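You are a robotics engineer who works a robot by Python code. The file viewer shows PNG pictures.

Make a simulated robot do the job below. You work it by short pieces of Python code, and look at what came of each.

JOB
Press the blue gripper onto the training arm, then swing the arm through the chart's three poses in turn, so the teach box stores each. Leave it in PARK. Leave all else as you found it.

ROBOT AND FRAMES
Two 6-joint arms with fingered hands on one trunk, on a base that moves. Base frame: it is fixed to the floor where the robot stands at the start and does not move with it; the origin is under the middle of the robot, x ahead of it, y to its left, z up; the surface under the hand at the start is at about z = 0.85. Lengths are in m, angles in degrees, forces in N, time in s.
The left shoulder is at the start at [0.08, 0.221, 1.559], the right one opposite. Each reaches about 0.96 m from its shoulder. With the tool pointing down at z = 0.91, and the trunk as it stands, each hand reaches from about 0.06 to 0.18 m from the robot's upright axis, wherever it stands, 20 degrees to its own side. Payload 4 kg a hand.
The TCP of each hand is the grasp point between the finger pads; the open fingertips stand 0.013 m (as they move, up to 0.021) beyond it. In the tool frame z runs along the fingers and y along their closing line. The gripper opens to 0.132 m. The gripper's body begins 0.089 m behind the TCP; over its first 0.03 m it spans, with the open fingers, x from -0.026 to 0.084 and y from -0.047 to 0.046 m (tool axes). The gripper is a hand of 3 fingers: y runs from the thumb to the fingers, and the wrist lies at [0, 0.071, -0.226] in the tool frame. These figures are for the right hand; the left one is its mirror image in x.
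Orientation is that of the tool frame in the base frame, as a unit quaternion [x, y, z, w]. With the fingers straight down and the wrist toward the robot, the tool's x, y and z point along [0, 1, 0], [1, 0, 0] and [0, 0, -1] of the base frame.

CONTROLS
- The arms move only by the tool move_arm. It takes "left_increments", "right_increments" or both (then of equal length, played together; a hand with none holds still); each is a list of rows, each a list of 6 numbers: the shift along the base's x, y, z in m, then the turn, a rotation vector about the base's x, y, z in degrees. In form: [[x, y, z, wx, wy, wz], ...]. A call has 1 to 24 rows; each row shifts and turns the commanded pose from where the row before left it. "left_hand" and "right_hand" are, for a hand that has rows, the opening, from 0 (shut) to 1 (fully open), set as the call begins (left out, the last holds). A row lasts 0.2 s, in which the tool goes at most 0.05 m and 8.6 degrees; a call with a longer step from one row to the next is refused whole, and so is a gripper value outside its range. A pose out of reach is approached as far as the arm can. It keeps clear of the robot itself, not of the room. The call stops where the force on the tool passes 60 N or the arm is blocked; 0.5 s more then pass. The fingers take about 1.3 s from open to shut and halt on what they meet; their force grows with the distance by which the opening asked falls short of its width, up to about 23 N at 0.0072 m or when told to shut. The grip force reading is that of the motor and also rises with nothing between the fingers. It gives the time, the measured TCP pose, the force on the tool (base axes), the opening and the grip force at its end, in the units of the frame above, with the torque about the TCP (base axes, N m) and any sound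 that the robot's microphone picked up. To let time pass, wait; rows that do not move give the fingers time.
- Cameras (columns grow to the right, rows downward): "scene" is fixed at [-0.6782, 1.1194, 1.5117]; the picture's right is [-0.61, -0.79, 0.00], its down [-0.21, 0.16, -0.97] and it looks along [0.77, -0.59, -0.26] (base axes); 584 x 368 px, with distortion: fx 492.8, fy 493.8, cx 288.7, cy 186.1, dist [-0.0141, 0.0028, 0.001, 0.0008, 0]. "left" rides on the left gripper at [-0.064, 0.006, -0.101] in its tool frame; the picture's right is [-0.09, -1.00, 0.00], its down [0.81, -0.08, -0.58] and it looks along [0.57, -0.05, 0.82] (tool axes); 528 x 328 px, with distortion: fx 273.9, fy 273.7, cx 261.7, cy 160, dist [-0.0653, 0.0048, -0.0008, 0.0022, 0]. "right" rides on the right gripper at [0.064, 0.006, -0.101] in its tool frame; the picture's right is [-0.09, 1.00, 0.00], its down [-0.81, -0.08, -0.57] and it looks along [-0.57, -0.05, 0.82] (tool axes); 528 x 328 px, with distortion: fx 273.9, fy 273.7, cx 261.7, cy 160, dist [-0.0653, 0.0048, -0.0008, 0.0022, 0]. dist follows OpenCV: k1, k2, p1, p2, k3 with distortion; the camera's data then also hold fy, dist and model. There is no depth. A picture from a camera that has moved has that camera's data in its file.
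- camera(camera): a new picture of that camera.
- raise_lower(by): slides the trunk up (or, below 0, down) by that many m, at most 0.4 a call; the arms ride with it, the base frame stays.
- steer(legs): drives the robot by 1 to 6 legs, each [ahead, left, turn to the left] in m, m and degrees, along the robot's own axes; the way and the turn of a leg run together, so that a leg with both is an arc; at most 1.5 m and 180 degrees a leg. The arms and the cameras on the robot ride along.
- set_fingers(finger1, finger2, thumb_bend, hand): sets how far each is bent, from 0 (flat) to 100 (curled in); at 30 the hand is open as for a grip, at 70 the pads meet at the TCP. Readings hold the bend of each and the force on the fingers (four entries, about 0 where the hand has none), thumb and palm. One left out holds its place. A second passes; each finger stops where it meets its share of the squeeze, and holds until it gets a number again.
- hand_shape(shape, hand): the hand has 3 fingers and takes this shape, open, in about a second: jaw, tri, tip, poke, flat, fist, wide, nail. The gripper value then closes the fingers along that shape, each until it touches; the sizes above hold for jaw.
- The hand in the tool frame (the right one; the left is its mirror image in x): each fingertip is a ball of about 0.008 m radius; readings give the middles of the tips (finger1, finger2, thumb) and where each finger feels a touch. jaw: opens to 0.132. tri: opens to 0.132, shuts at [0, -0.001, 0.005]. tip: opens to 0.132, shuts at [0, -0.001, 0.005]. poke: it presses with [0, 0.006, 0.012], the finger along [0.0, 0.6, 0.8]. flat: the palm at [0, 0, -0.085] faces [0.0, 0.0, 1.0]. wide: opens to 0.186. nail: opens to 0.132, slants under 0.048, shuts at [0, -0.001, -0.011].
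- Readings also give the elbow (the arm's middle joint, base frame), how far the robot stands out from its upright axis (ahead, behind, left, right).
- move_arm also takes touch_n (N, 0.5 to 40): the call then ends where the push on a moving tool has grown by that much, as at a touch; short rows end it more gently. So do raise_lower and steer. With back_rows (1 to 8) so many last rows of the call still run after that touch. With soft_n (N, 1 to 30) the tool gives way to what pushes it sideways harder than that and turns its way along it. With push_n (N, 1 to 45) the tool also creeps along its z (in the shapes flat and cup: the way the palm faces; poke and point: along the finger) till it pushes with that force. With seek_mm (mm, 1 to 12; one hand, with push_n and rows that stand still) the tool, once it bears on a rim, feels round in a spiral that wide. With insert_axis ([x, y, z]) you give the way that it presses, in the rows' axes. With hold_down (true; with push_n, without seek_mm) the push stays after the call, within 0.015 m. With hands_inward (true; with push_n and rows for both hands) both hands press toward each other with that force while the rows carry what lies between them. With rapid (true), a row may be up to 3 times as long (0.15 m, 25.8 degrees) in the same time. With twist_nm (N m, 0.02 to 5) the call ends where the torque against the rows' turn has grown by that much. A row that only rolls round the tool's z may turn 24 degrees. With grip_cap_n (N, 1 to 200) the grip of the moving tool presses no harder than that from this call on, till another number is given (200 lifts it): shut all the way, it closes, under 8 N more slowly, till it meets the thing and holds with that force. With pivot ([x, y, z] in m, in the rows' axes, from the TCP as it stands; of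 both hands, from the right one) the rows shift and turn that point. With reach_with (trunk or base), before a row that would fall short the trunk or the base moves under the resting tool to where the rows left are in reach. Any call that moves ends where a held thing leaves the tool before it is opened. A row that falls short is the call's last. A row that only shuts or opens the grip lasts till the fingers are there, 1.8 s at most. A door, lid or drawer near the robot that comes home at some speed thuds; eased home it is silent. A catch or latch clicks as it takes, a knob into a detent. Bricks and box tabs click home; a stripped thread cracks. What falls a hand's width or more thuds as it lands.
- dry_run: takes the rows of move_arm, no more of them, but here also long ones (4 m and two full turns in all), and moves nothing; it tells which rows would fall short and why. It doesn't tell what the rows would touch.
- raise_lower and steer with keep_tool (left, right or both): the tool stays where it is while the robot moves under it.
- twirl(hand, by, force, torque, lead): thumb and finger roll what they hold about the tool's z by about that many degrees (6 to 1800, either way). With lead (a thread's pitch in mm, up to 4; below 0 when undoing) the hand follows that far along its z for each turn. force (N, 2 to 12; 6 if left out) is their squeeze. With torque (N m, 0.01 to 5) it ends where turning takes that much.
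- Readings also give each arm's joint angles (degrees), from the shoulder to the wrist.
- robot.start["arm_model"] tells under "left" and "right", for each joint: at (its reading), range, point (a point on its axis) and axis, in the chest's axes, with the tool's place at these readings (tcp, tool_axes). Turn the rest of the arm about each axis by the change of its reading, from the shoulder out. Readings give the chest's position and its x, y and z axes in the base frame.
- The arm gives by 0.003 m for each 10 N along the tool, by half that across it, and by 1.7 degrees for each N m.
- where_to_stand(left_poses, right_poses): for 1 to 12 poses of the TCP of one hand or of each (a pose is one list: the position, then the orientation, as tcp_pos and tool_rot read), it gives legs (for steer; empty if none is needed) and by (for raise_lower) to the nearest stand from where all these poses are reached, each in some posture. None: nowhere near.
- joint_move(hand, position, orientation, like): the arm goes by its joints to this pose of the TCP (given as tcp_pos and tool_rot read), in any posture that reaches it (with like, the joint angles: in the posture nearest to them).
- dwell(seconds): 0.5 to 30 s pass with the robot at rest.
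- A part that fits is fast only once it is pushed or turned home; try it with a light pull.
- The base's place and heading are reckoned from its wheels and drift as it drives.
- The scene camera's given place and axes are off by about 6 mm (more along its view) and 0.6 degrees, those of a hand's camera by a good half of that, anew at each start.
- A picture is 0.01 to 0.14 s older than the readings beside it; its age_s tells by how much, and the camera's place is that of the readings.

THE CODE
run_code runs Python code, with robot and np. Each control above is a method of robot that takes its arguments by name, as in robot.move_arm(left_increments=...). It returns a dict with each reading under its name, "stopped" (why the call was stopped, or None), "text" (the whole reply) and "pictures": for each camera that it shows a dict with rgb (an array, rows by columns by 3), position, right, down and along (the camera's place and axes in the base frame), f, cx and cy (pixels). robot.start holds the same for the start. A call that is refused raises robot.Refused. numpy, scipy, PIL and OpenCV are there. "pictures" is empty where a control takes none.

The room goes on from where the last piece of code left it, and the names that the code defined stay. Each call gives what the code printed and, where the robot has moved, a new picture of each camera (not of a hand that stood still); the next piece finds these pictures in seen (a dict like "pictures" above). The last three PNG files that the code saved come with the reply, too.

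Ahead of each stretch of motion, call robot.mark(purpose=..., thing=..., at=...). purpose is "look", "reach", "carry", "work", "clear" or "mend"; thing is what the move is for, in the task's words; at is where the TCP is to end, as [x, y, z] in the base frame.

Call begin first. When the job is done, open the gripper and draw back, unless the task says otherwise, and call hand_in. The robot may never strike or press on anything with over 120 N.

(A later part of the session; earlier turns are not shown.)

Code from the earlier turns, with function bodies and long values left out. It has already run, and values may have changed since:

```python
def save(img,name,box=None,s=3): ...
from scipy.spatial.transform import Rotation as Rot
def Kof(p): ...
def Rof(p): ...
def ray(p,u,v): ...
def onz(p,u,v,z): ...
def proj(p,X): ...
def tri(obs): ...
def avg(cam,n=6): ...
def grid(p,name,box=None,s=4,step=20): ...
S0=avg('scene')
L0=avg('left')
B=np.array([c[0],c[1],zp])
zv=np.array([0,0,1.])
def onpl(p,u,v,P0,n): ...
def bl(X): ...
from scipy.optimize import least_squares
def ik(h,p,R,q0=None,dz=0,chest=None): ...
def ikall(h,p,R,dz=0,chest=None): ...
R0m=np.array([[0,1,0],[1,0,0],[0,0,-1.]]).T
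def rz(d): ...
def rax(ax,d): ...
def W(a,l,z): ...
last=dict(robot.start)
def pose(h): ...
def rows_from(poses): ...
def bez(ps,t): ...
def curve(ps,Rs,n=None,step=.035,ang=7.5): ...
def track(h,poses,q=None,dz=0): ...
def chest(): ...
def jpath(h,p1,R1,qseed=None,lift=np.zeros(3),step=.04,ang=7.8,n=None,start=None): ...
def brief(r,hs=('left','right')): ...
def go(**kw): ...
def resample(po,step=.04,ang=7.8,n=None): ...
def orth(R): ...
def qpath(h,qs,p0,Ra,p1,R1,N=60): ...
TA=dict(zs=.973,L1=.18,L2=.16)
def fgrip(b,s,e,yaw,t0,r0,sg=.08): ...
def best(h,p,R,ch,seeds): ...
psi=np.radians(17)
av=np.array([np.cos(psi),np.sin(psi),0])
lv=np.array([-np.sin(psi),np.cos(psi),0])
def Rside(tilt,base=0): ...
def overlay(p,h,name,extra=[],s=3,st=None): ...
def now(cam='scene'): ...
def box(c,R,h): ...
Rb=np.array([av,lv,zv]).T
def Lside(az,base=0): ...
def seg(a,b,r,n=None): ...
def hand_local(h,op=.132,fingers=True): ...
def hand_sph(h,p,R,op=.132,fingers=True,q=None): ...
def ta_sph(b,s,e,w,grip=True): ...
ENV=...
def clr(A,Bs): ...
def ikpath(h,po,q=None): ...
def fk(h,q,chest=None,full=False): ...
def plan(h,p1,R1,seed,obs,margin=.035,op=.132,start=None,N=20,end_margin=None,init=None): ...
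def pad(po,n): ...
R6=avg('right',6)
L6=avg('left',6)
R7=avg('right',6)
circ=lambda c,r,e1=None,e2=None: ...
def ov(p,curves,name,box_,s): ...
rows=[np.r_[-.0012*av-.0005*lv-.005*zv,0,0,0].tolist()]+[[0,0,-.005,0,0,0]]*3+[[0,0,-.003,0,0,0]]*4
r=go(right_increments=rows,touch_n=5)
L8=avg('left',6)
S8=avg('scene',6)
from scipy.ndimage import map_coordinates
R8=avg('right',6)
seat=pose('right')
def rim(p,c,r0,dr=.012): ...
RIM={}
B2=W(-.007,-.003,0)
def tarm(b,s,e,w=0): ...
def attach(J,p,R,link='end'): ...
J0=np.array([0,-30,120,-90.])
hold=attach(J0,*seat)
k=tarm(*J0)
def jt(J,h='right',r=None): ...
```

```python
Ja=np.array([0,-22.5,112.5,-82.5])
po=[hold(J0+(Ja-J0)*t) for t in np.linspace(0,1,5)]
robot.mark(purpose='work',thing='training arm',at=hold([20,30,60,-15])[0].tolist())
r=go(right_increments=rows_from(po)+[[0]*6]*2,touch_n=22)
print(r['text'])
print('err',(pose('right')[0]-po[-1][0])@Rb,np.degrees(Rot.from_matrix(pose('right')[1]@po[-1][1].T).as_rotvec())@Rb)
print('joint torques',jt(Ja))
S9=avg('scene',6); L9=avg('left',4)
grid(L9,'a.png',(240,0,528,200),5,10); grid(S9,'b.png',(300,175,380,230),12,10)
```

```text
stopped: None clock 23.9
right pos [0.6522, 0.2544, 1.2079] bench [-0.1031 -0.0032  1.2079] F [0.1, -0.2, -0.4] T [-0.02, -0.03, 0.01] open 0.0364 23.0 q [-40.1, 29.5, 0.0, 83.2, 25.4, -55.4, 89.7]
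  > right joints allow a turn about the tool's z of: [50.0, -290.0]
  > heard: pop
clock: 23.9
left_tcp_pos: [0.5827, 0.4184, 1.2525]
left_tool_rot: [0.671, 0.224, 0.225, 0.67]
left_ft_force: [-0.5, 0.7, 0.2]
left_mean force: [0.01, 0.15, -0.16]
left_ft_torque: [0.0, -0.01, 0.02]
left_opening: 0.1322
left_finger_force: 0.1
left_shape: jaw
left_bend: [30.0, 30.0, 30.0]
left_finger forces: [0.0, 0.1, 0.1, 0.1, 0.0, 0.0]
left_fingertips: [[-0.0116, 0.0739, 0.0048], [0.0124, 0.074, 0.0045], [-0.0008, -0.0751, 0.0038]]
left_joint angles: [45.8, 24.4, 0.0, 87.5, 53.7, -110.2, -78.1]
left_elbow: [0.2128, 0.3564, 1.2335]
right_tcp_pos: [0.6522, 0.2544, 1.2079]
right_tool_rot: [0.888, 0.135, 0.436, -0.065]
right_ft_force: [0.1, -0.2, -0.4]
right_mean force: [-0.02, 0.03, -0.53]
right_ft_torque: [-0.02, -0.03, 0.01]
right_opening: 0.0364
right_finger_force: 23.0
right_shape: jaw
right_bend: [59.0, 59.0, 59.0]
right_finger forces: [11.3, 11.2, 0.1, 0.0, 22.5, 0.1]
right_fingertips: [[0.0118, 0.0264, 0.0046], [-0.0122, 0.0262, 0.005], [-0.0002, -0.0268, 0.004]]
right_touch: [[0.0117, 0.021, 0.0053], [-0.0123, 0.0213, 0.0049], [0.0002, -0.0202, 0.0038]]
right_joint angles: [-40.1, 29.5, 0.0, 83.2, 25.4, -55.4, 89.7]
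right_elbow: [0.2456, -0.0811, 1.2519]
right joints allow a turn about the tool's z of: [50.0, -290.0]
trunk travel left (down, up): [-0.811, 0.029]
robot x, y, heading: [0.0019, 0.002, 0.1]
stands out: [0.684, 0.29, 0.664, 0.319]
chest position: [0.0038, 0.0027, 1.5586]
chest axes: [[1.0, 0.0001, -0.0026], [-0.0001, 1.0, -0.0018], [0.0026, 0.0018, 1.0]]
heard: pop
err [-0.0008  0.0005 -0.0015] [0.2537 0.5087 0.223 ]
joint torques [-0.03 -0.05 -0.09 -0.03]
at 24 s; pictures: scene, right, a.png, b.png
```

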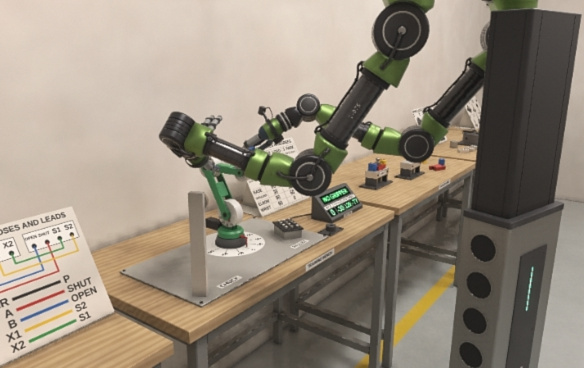

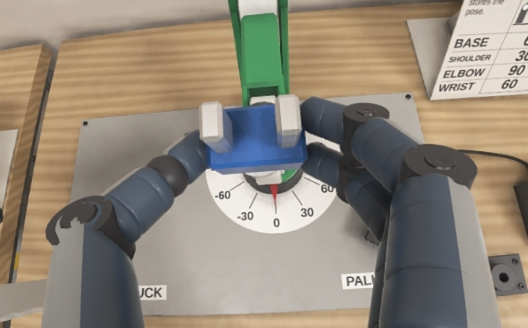

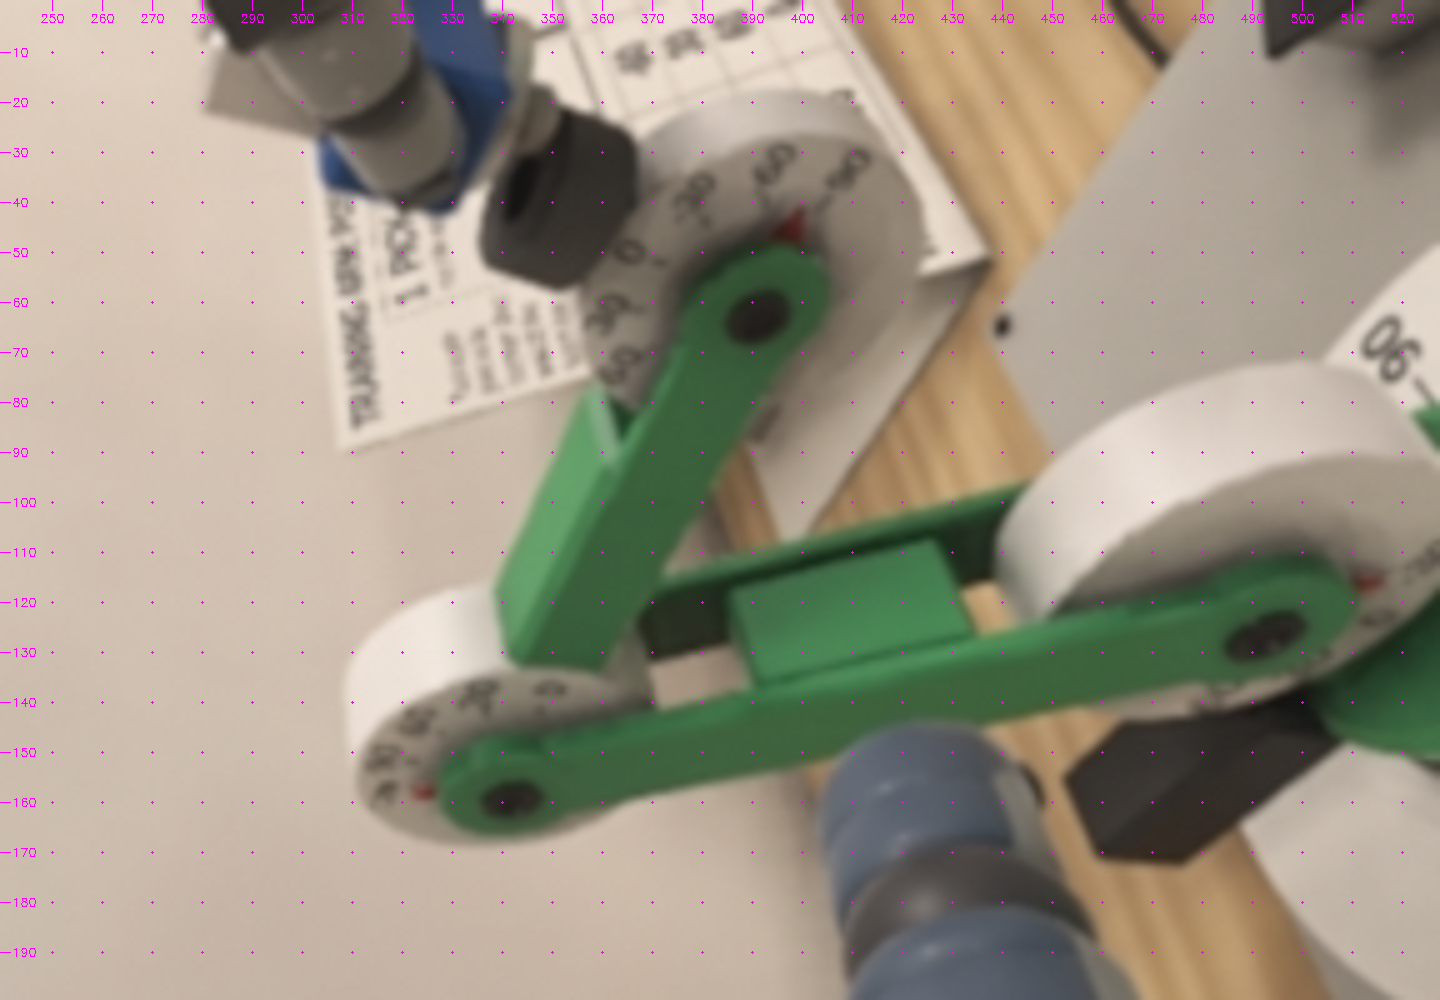

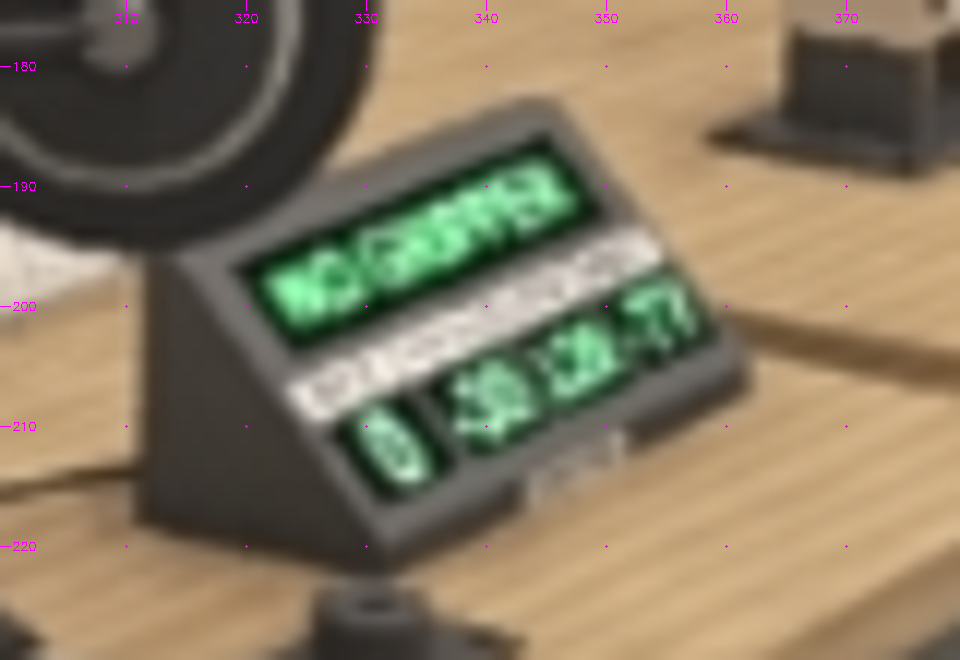

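```python
R9=avg('right',6); L9=avg('left',8); st9=dict(last)
grid(L9,'a.png',(290,0,410,90),12,5); grid(R9,'b.png',(180,70,340,200),8,10); grid(R8,'c.png',(180,70,340,200),8,10)
Pl=W(0,-.0005,0)
h0=onpl(L6,338.7,47,Pl,lv); h1=onpl(L9,343.7,37.5,Pl,lv); print(bl(h0),bl(h1),(h1-h0)@Rb, 'model',(.05*(tarm(0,-30,120,-77)['g']-zv))@Rb)
```

```text
[-0.0673 -0.0005  1.1776] [-0.0778 -0.0005  1.176 ] [-0.0105  0.     -0.0016] model [-0.0112 -0.     -0.0013]
at 24 s; pictures: a.png, b.png, c.png
```

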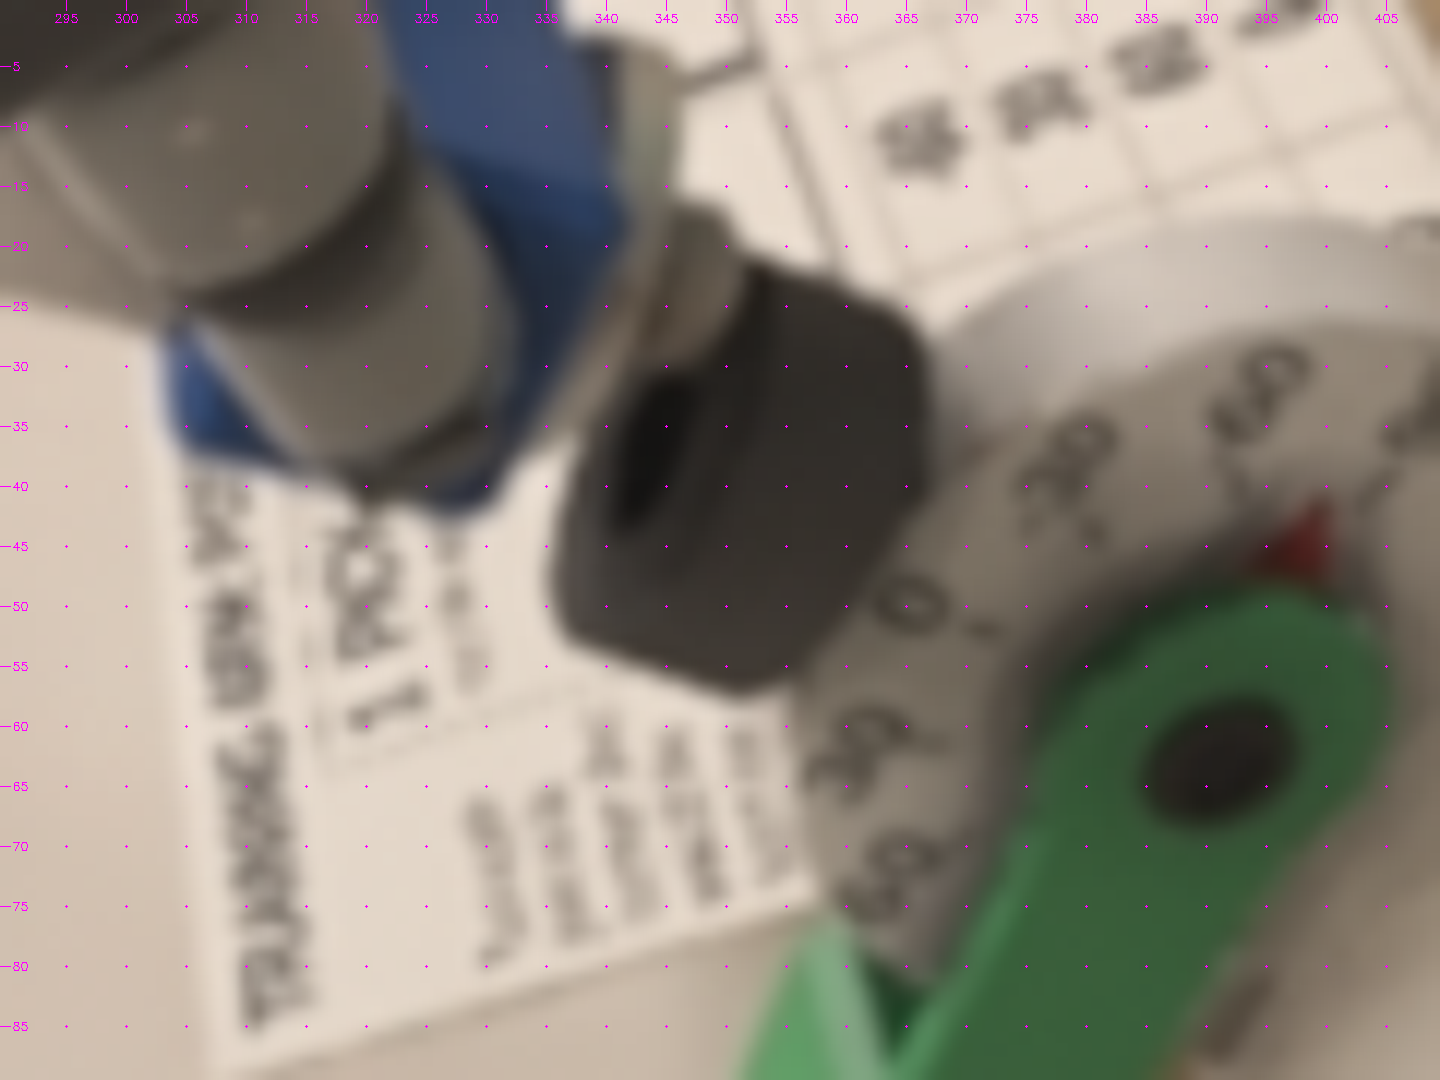

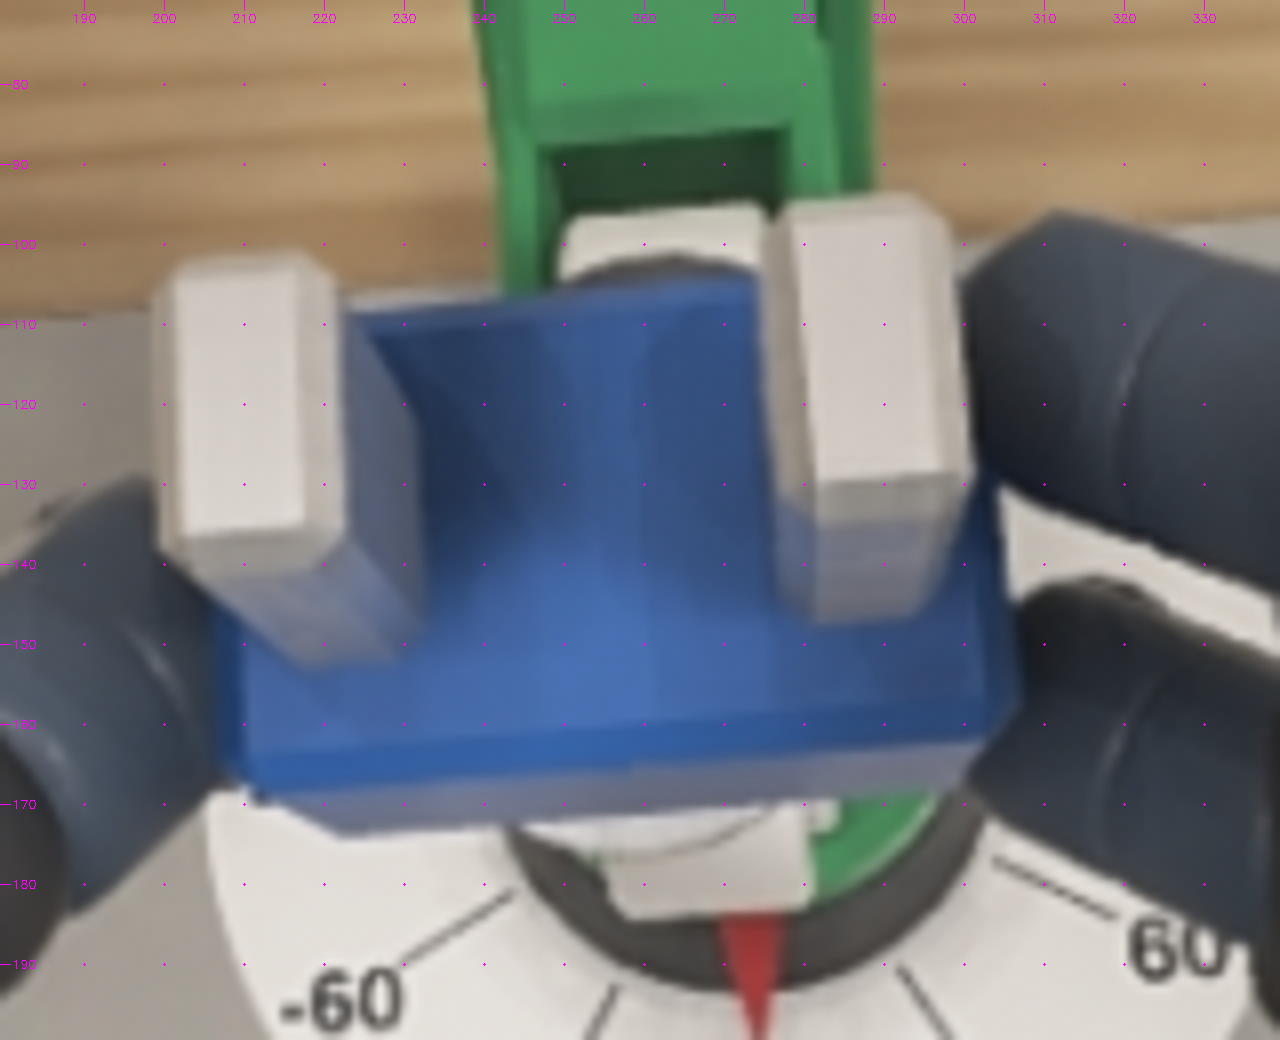

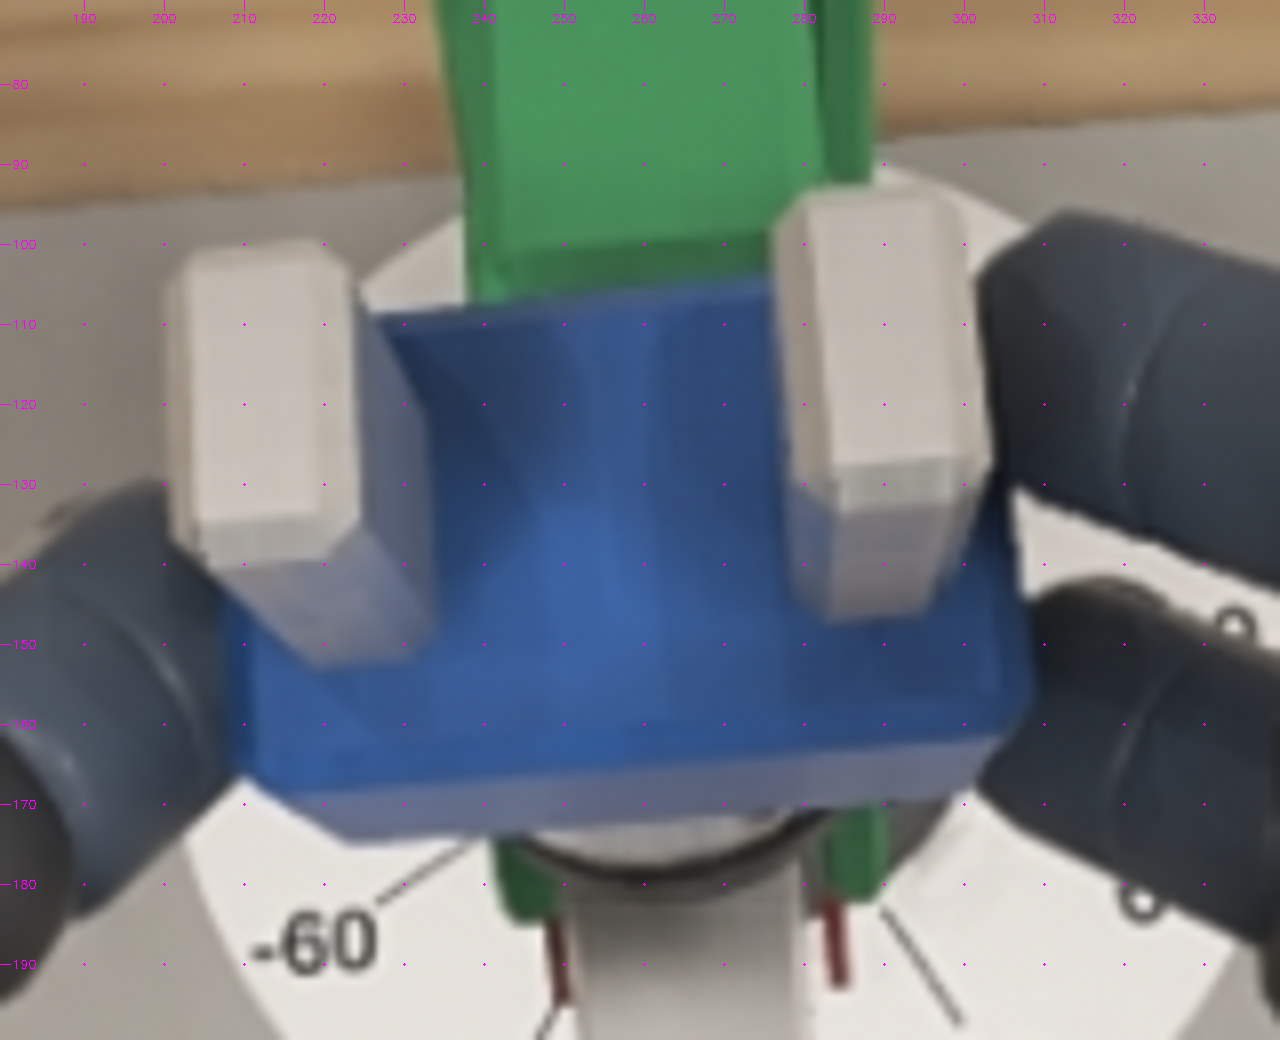

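```python
J1=np.array([0,-30,120,-77.3]); k=tarm(*J1); ps,Rs=hold(J1); ps=ps-.001*lv
p0,Ra=pose('right'); p1=ps+.016*k['g']
po=curve([p0,p0+.014*zv,p1],[Ra,Rs],n=3)
robot.mark(purpose='mend',thing='blue gripper',at=ps.tolist())
r=go(right_increments=rows_from(po))
print('err',(pose('right')[0]-p1)@Rb,np.degrees(Rot.from_matrix(pose('right')[1]@Rs.T).as_rotvec())@Rb)
L10=avg('left',8); R10=avg('right',4)
Fl1=h1
ov(L10,[[Fl1-.015*k['g'],Fl1+.03*k['g']]],'a.png',(290,0,410,90),12)
ov(R10,[circ(Fl1,.0158,np.cross(lv,k['g']),lv),circ(Fl1-.014*k['g'],.0158,np.cross(lv,k['g']),lv)],'b.png',(200,90,320,220),8)
```

```text
stopped: None clock 25.0
right pos [0.6628, 0.2563, 1.2139] bench [-0.0924 -0.0045  1.2139] F [-0.4, -0.2, -1.0] T [0.01, 0.01, 0.03] open 0.0364 23.0 q [-40.2, 28.5, 0.0, 82.6, 25.9, -49.7, 85.0]
  > right joints allow a turn about the tool's z of: [40.0, -290.0]
err [-0.0013  0.0002  0.0009] [ 0.0177 -0.0084  0.0563]
at 25 s; pictures: scene, right, left, a.png, b.png
```

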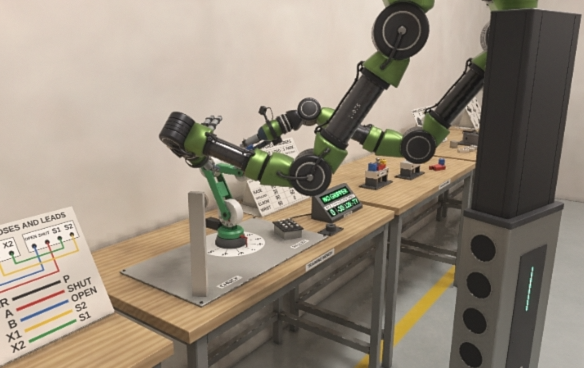

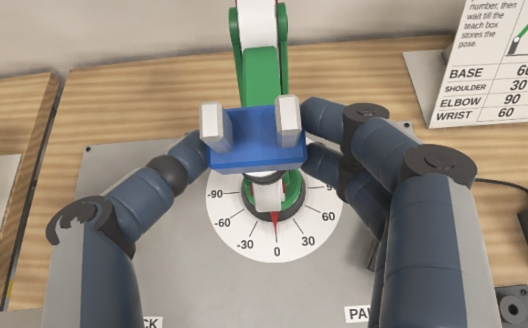

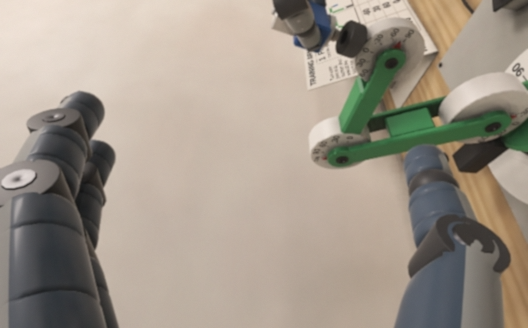

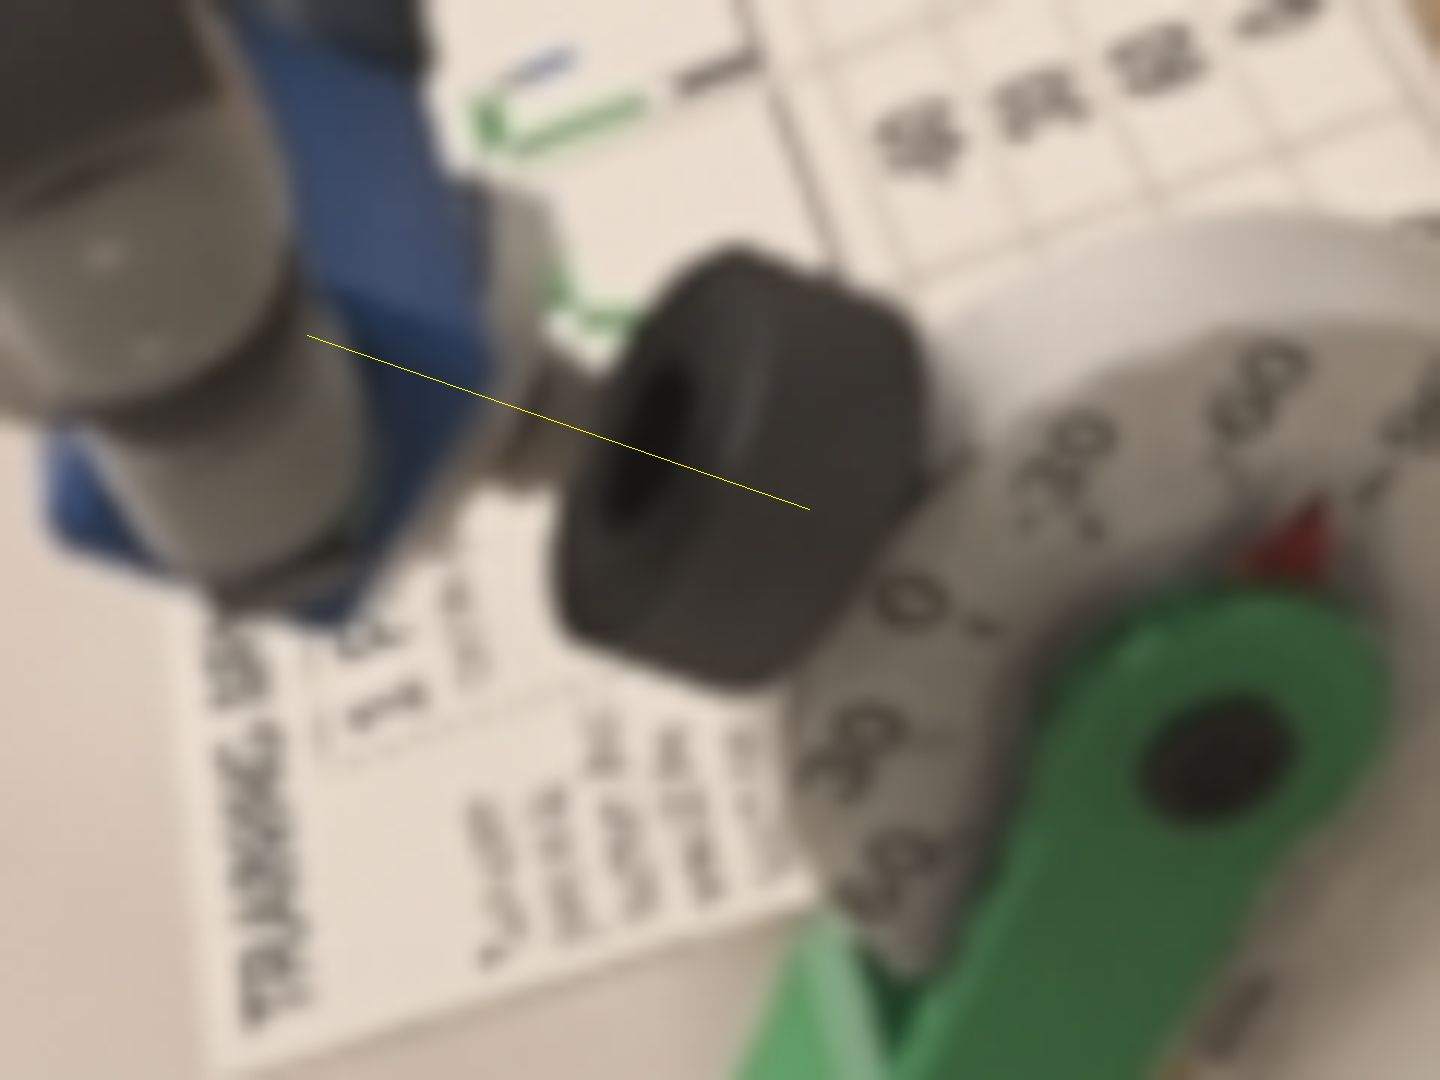

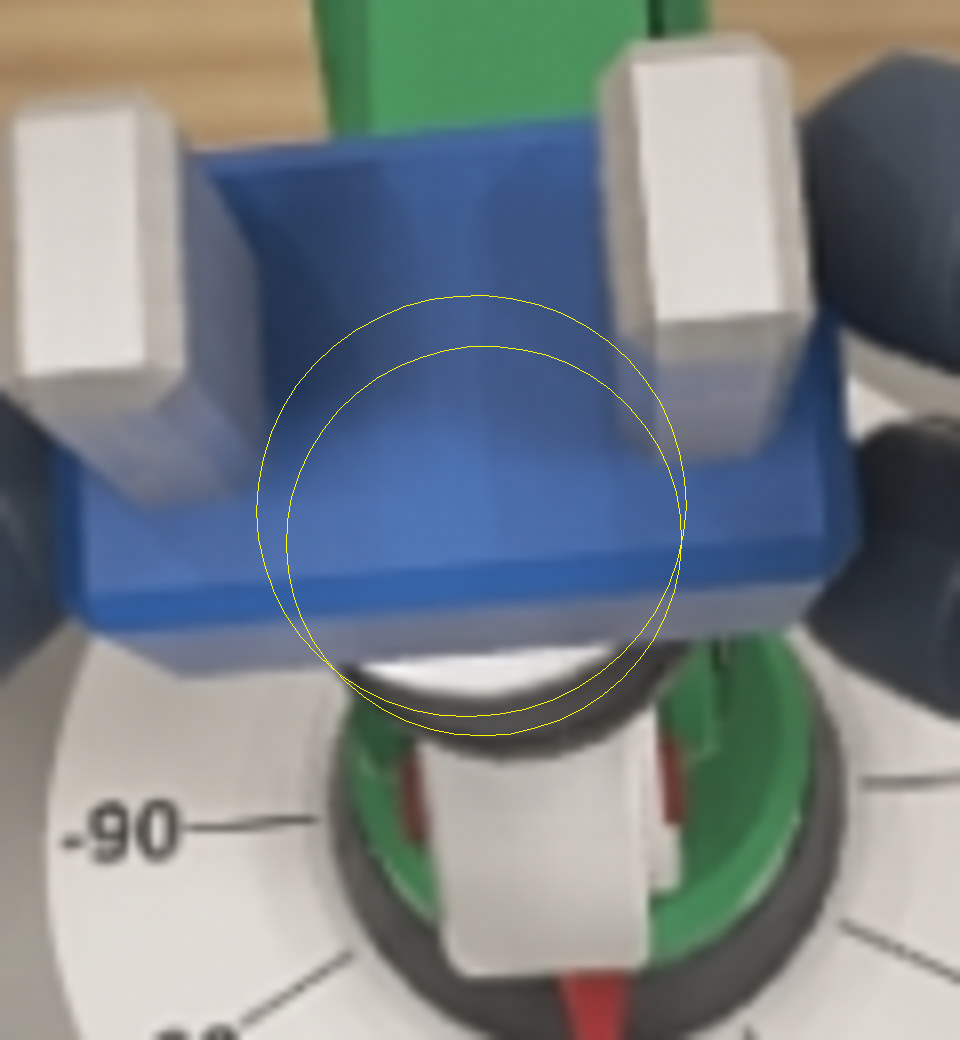

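```python
g=k['g']
rows=[np.r_[-.0005*av-.005*g,0,0,0].tolist()]+[np.r_[-.004*g,0,0,0].tolist()]*2+[np.r_[-.0025*g,0,0,0].tolist()]*3
r=go(right_increments=rows,touch_n=5)
print('err',(pose('right')[0]-ps)@Rb)
L11=avg('left',6); S11=avg('scene',6)
grid(L11,'a.png',(260,0,440,110),8,10); grid(S11,'b.png',(300,175,380,230),12,10)
```

```text
stopped: stopped in row 6 (right hand): the force on the tool changed by as much as was asked; the commanded pose now lies on the row's line, as far along as the tool got clock 27.2
right pos [0.6648, 0.2568, 1.1975] bench [-0.0903 -0.0046  1.1975] F [-0.6, -1.5, 0.5] T [-0.03, 0.03, 0.01] open 0.0364 23.1 q [-40.0, 28.5, 0.0, 79.8, 27.2, -47.3, 83.1]
  > right joints allow a turn about the tool's z of: [40.0, -290.0]
  > heard: snap
  > stopped in row 6 (right hand): the force on the tool changed by as much as was asked; the commanded pose now lies on the row's line, as far along as the tool got
err [-0.0028  0.0001  0.0001]
at 27 s; pictures: scene, right, left, a.png, b.png
```

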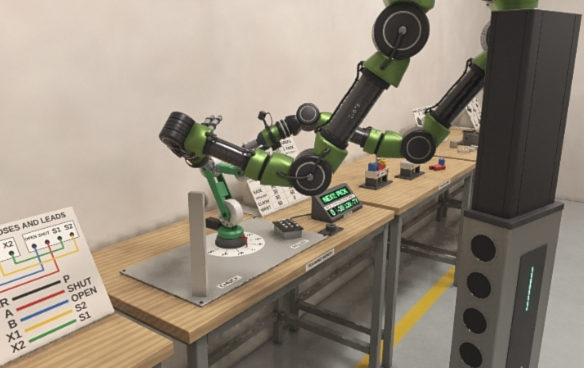

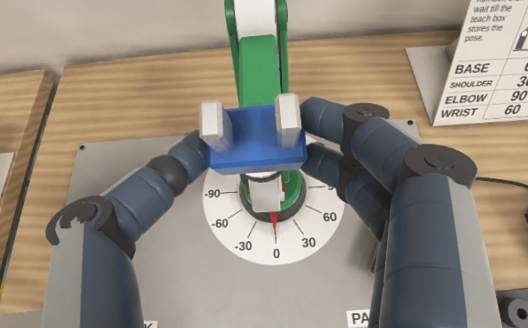

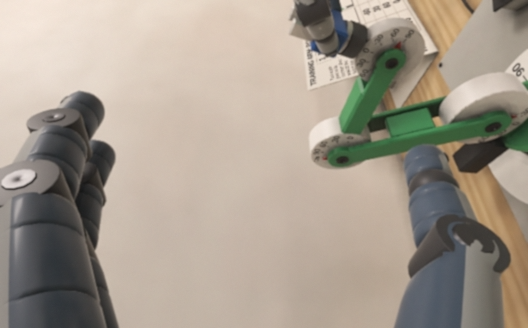

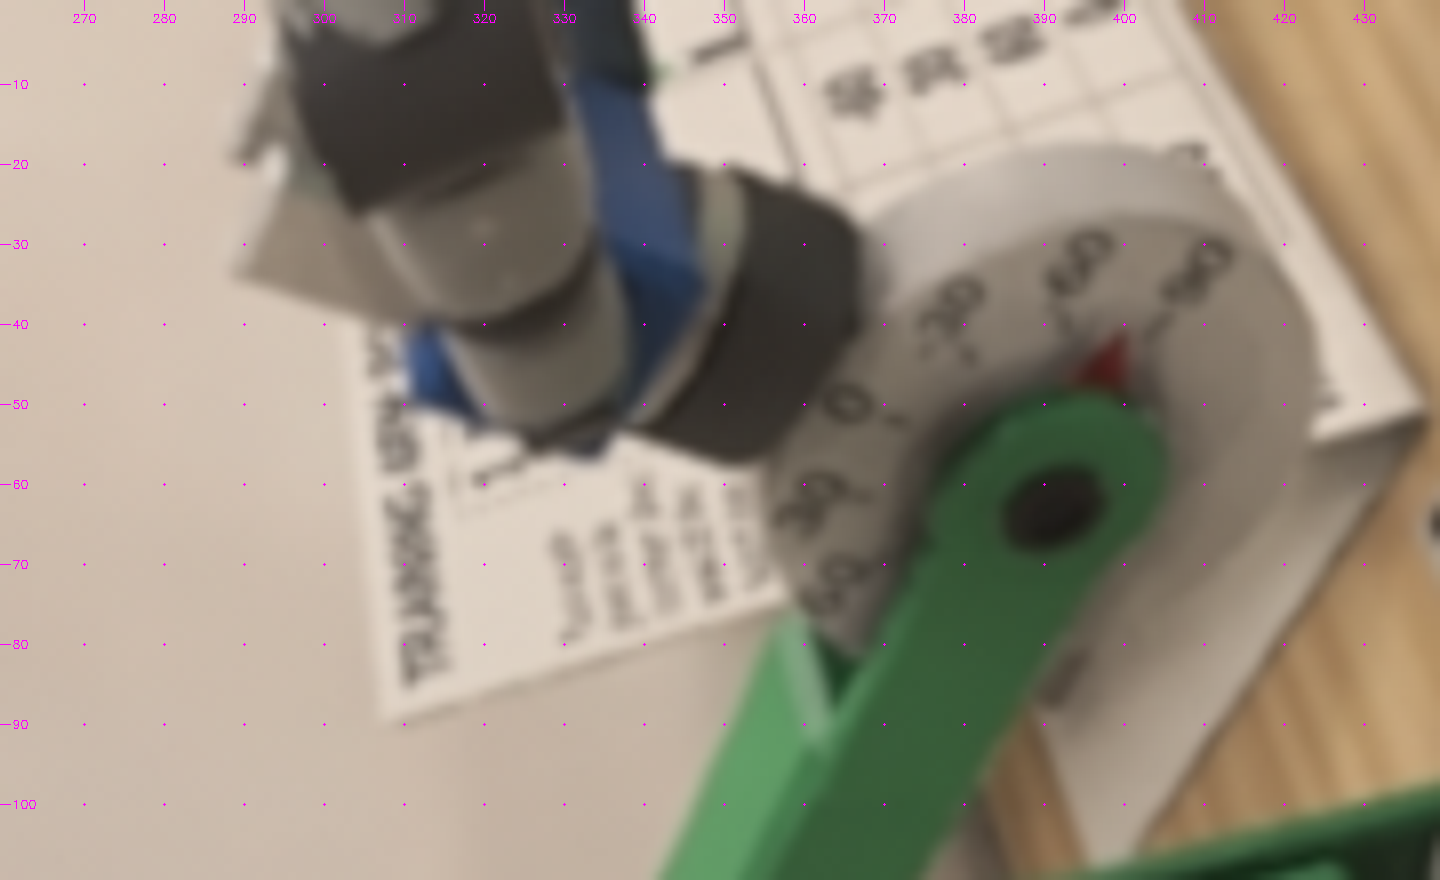

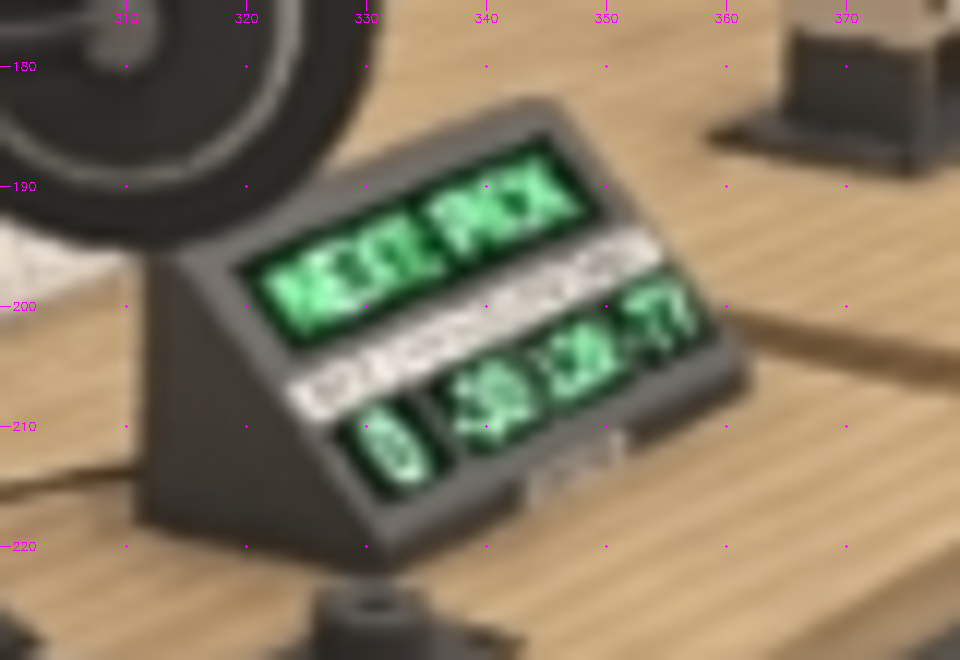

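```python
THUMB=np.array([-.0008,-.0751,.0038])
def thumb_pose(J,side,az,gap=0,rr=.069,lat=.004):
    k=tarm(*J); t=np.cross(k['g'],k['n'])   # direction of growing wrist angle
    if t@(tarm(J[0],J[1],J[2],J[3]+1)['g']-k['g'])<0: t=-t
    tip=k['W']+rr*k['g']-side*(.0195+gap)*t+lat*k['n']; R=Lside(az,J[0])
    return tip-R@THUMB,R
def side_grip(J,az=-72,s=.088):
    k=tarm(*J); R=k['RF']@Lside(az); return k['E']+s*k['u']-.004*R[:,2],R
def top_grip(J,t0,s=.085,fam=-90):
    k=tarm(*J); R=k['RF']@rax(lv,-t0)@rz(np.degrees(psi)+fam)@R0m; return k['E']+s*k['u']-.004*R[:,2],R
lin=lambda A,Bb,n:[np.array(A,float)+(np.array(Bb,float)-A)*t for t in np.linspace(0,1,n+1)]
for dz in(0,-.08):
    print('dz',dz)
    T1=track('left',[thumb_pose([0,-30,120,w],1,-75) for w in(-77,-30,15,60)],dz=dz); print('W1',T1)
    q=np.insert(T1[-1,:6],2,0)
    T2=track('left',[side_grip(J) for J in lin([0,-30,120],[60,30,90],4)+lin([60,30,90],[0,30,60],3)[1:]],q,dz); print('pick',T2)
    q=np.insert(T2[-1,:6],2,0)
    T3=track('left',[thumb_pose([0,30,60,w],-1,-70) for w in(60,30,0)],q,dz); print('W2',T3)
    T4=track('left',[top_grip(J,25) for J in lin([0,30,60],[-60,30,60],2)+lin([-60,30,60],[-30,0,90],2)[1:]],[0,20,0,80,-50,-80,-80],dz); print('load/park',T4)
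```

```text
dz 0
W1 [[  26.   29.   83.   51. -100.  -69.    0.]
 [  27.   20.   94.   51. -102.  -68.    0.]
 [  28.   15.   92.   50.  -98.  -74.    0.]
 [  27.   17.   81.   50.  -92.  -81.    0.]]
pick [[ 25.  37.  45.  51. -77. -90.   0.]
 [ 22.  16.  78.  46. -67. -74.   0.]
 [ 12.   2.  93.  31. -47. -55.   0.]
 [ -5.  -1.  92. -16. -32.  -7.   0.]
 [-20.   8.  75. -61. -45.  42.   0.]
 [ -7.  -6.  95.  -9. -31. -12.   0.]
 [ 13.  -7. 101.  40. -56. -64.   0.]
 [ 28.   5.  93.  49. -90. -80.   0.]]
W2 [[ 31.  -8. 108.  50. -92. -79.   0.]
 [ 33. -12. 115.  50. -95. -78.   0.]
 [ 34. -15. 122.  51. -99. -74.   0.]]
load/park [[ -12.   13.  107.  -51. -111.  -75.    0.]
 [   8.    6.  115.  -29.  -85. -109.    0.]
 [  25.   16.  102.    3.  -72. -148.    0.]
 [  14.   15.  107.  -16.  -78. -125.    0.]
 [   4.   19.  101.  -32.  -86. -105.    0.]]
dz -0.08
W1 [[  26.   34.   90.   53. -107.  -60.    0.]
 [  27.   25.  101.   54. -109.  -59.    0.]
 [  28.   19.  101.   52. -106.  -64.    0.]
 [  27.   19.   92.   51. -100.  -71.    0.]]
pick [[ 25.  35.  62.  49. -87. -78.   0.]
 [ 22.  17.  90.  43. -76. -64.   0.]
 [ 12.   4. 105.  26. -58. -47.   0.]
 [ -5.  -1. 105. -12. -45. -12.   0.]
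 [-20.   6.  90. -51. -53.  27.   0.]
 [ -7.  -6. 108.  -7. -45. -15.   0.]
 [ 13.  -6. 114.  35. -67. -55.   0.]
 [ 28.   7. 105.  50. -99. -69.   0.]]
W2 [[  31.   -6.  119.   51. -101.  -68.    0.]
 [  33.   -9.  126.   52. -104.  -67.    0.]
 [  34.  -10.  133.   53. -108.  -63.    0.]]
load/park [[ -11.    17.   114.   -54.  -116.   -85.     1.3]
 [   8.    13.   122.   -29.   -97.  -115.     0. ]
 [  25.    22.   108.     3.   -84.  -148.     0. ]
 [  14.    21.   113.   -16.   -90.  -129.     0. ]
 [   4.    26.   107.   -32.   -96.  -112.     0. ]]
at 27 s; pictures: none, as the robot has not moved
```

```python
Jn=[0,-30,120,-77]; TAn=ta_sph(*Jn)
p0,Ra=pose('right'); pP=W(-.31,-.535,1.07); RP=Rside(72)
c=resample(curve([p0,p0-.10*Ra[:,2],W(-.30,-.2,1.26),pP],[Ra,RP],n=40),step=.042)
poR=[(p0,Ra)]*2+c
qR,eR=ikpath('right',poR); print(len(poR)-1,np.round(eR,1),qR[-1].round())
print('R clear',np.round([clr(hand_sph('right',*a),np.r_[TAn,ENV]) for a in poR],3))
pL,RL=pose('left'); pT,RT=thumb_pose(Jn,1,-75,gap=.012)
c=curve([pL,pT-.09*RT[:,2]+.01*zv,pT],[RL,RT],n=40); c=resample(c,n=9)
n=len(poR)-1; poL=pad([(pL,RL)]*5+c,n)
qL,eL=ikpath('left',poL); print(np.round(eL,1))
print('L clear',np.round([clr(hand_sph('left',*a,q=q),np.r_[TAn,ENV]) for a,q in zip(poL,qL)],3))
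print('hand-hand',np.round([clr(hand_sph('right',*a,q=qa_),hand_sph('left',*b,q=qb_)) for a,b,qa_,qb_ in zip(poR,poL,qR,qL)],3))
print(robot.dry_run(right_increments=rows_from(poR),left_increments=rows_from(poL))['text'])
```

```text
18 [0. 0. 0. 0. 0. 0. 0. 0. 0. 0. 0. 0. 0. 0. 0. 0. 0. 0. 0.] [ 33.   6.   0.  82.  76. -91.   9.]
R clear [0.034 0.034 0.034 0.039 0.047 0.068 0.091 0.117 0.147 0.179 0.213 0.247 0.24  0.229 0.219 0.209 0.197 0.185 0.174]
[0. 0. 0. 0. 0. 0. 0. 0. 0. 0. 0. 0. 0. 0. 0. 0. 0. 0. 0.]
L clear [0.046 0.046 0.046 0.046 0.046 0.046 0.059 0.073 0.087 0.068 0.049 0.032 0.016 0.007 0.008 0.008 0.008 0.008 0.008]
hand-hand [0.09  0.09  0.09  0.098 0.127 0.163 0.188 0.214 0.242 0.268 0.294 0.319 0.343 0.366 0.388 0.422 0.457 0.471 0.482]
every row is in reach
left fingertips at the last pose, as now bent (base frame): [[0.691, 0.265, 1.351], [0.711, 0.278, 1.351], [0.701, 0.272, 1.202]]
right fingertips at the last pose, as now bent (base frame): [[0.627, -0.337, 1.079], [0.62, -0.339, 1.056], [0.607, -0.287, 1.068]]
at 27 s; pictures: scene
```

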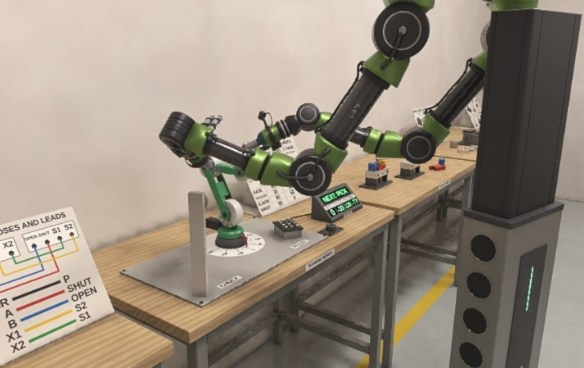

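```python
robot.mark(purpose='clear',thing='blue gripper',at=pP.tolist())
r=go(right_increments=rows_from([poR[0]]+poR),left_increments=rows_from([poL[0]]+poL),right_hand=1.0)
print('L err',(pose('left')[0]-pT)@Rb)
R12=avg('right',3); L12=avg('left',4)
def tacurves(J):
    k=tarm(*J); t=np.cross(k['n'],k['g']); Rk=np.array([t,k['n'],k['g']]).T
    return box(k['W']+.068*k['g'],Rk,(.012,.021,.012))+[circ(k[c]+o*k['n'],.006,k['o'],zv) for c,o in(('W',.017),('E',.026),('S',.026))]
overlay(L12,'left','a.png',tacurves(Jn))
```

```text
stopped: None clock 33.6
left pos [0.6991, 0.2744, 1.2757] bench [-0.0524  0.0022  1.2757] F [-0.2, 0.1, 0.0] T [0.0, 0.0, 0.0] open 0.1322 0.1 q [26.3, 30.3, 0.0, 82.0, 50.6, -99.8, -69.4]
right pos [0.612, -0.3158, 1.0692] bench [-0.3082 -0.5368  1.0692] F [0.2, -0.2, -0.3] T [0.0, 0.03, 0.0] open 0.1311 0.2 q [33.3, 5.0, 0.0, 83.3, 76.6, -91.3, 9.7]
  > left joints allow a turn about the tool's z of: [100.0, -30.0]
  > right joints allow a turn about the tool's z of: [140.0, -190.0]
L err [-0.0003 -0.0027 -0.0016]
at 34 s; pictures: scene, right, left, a.png
```

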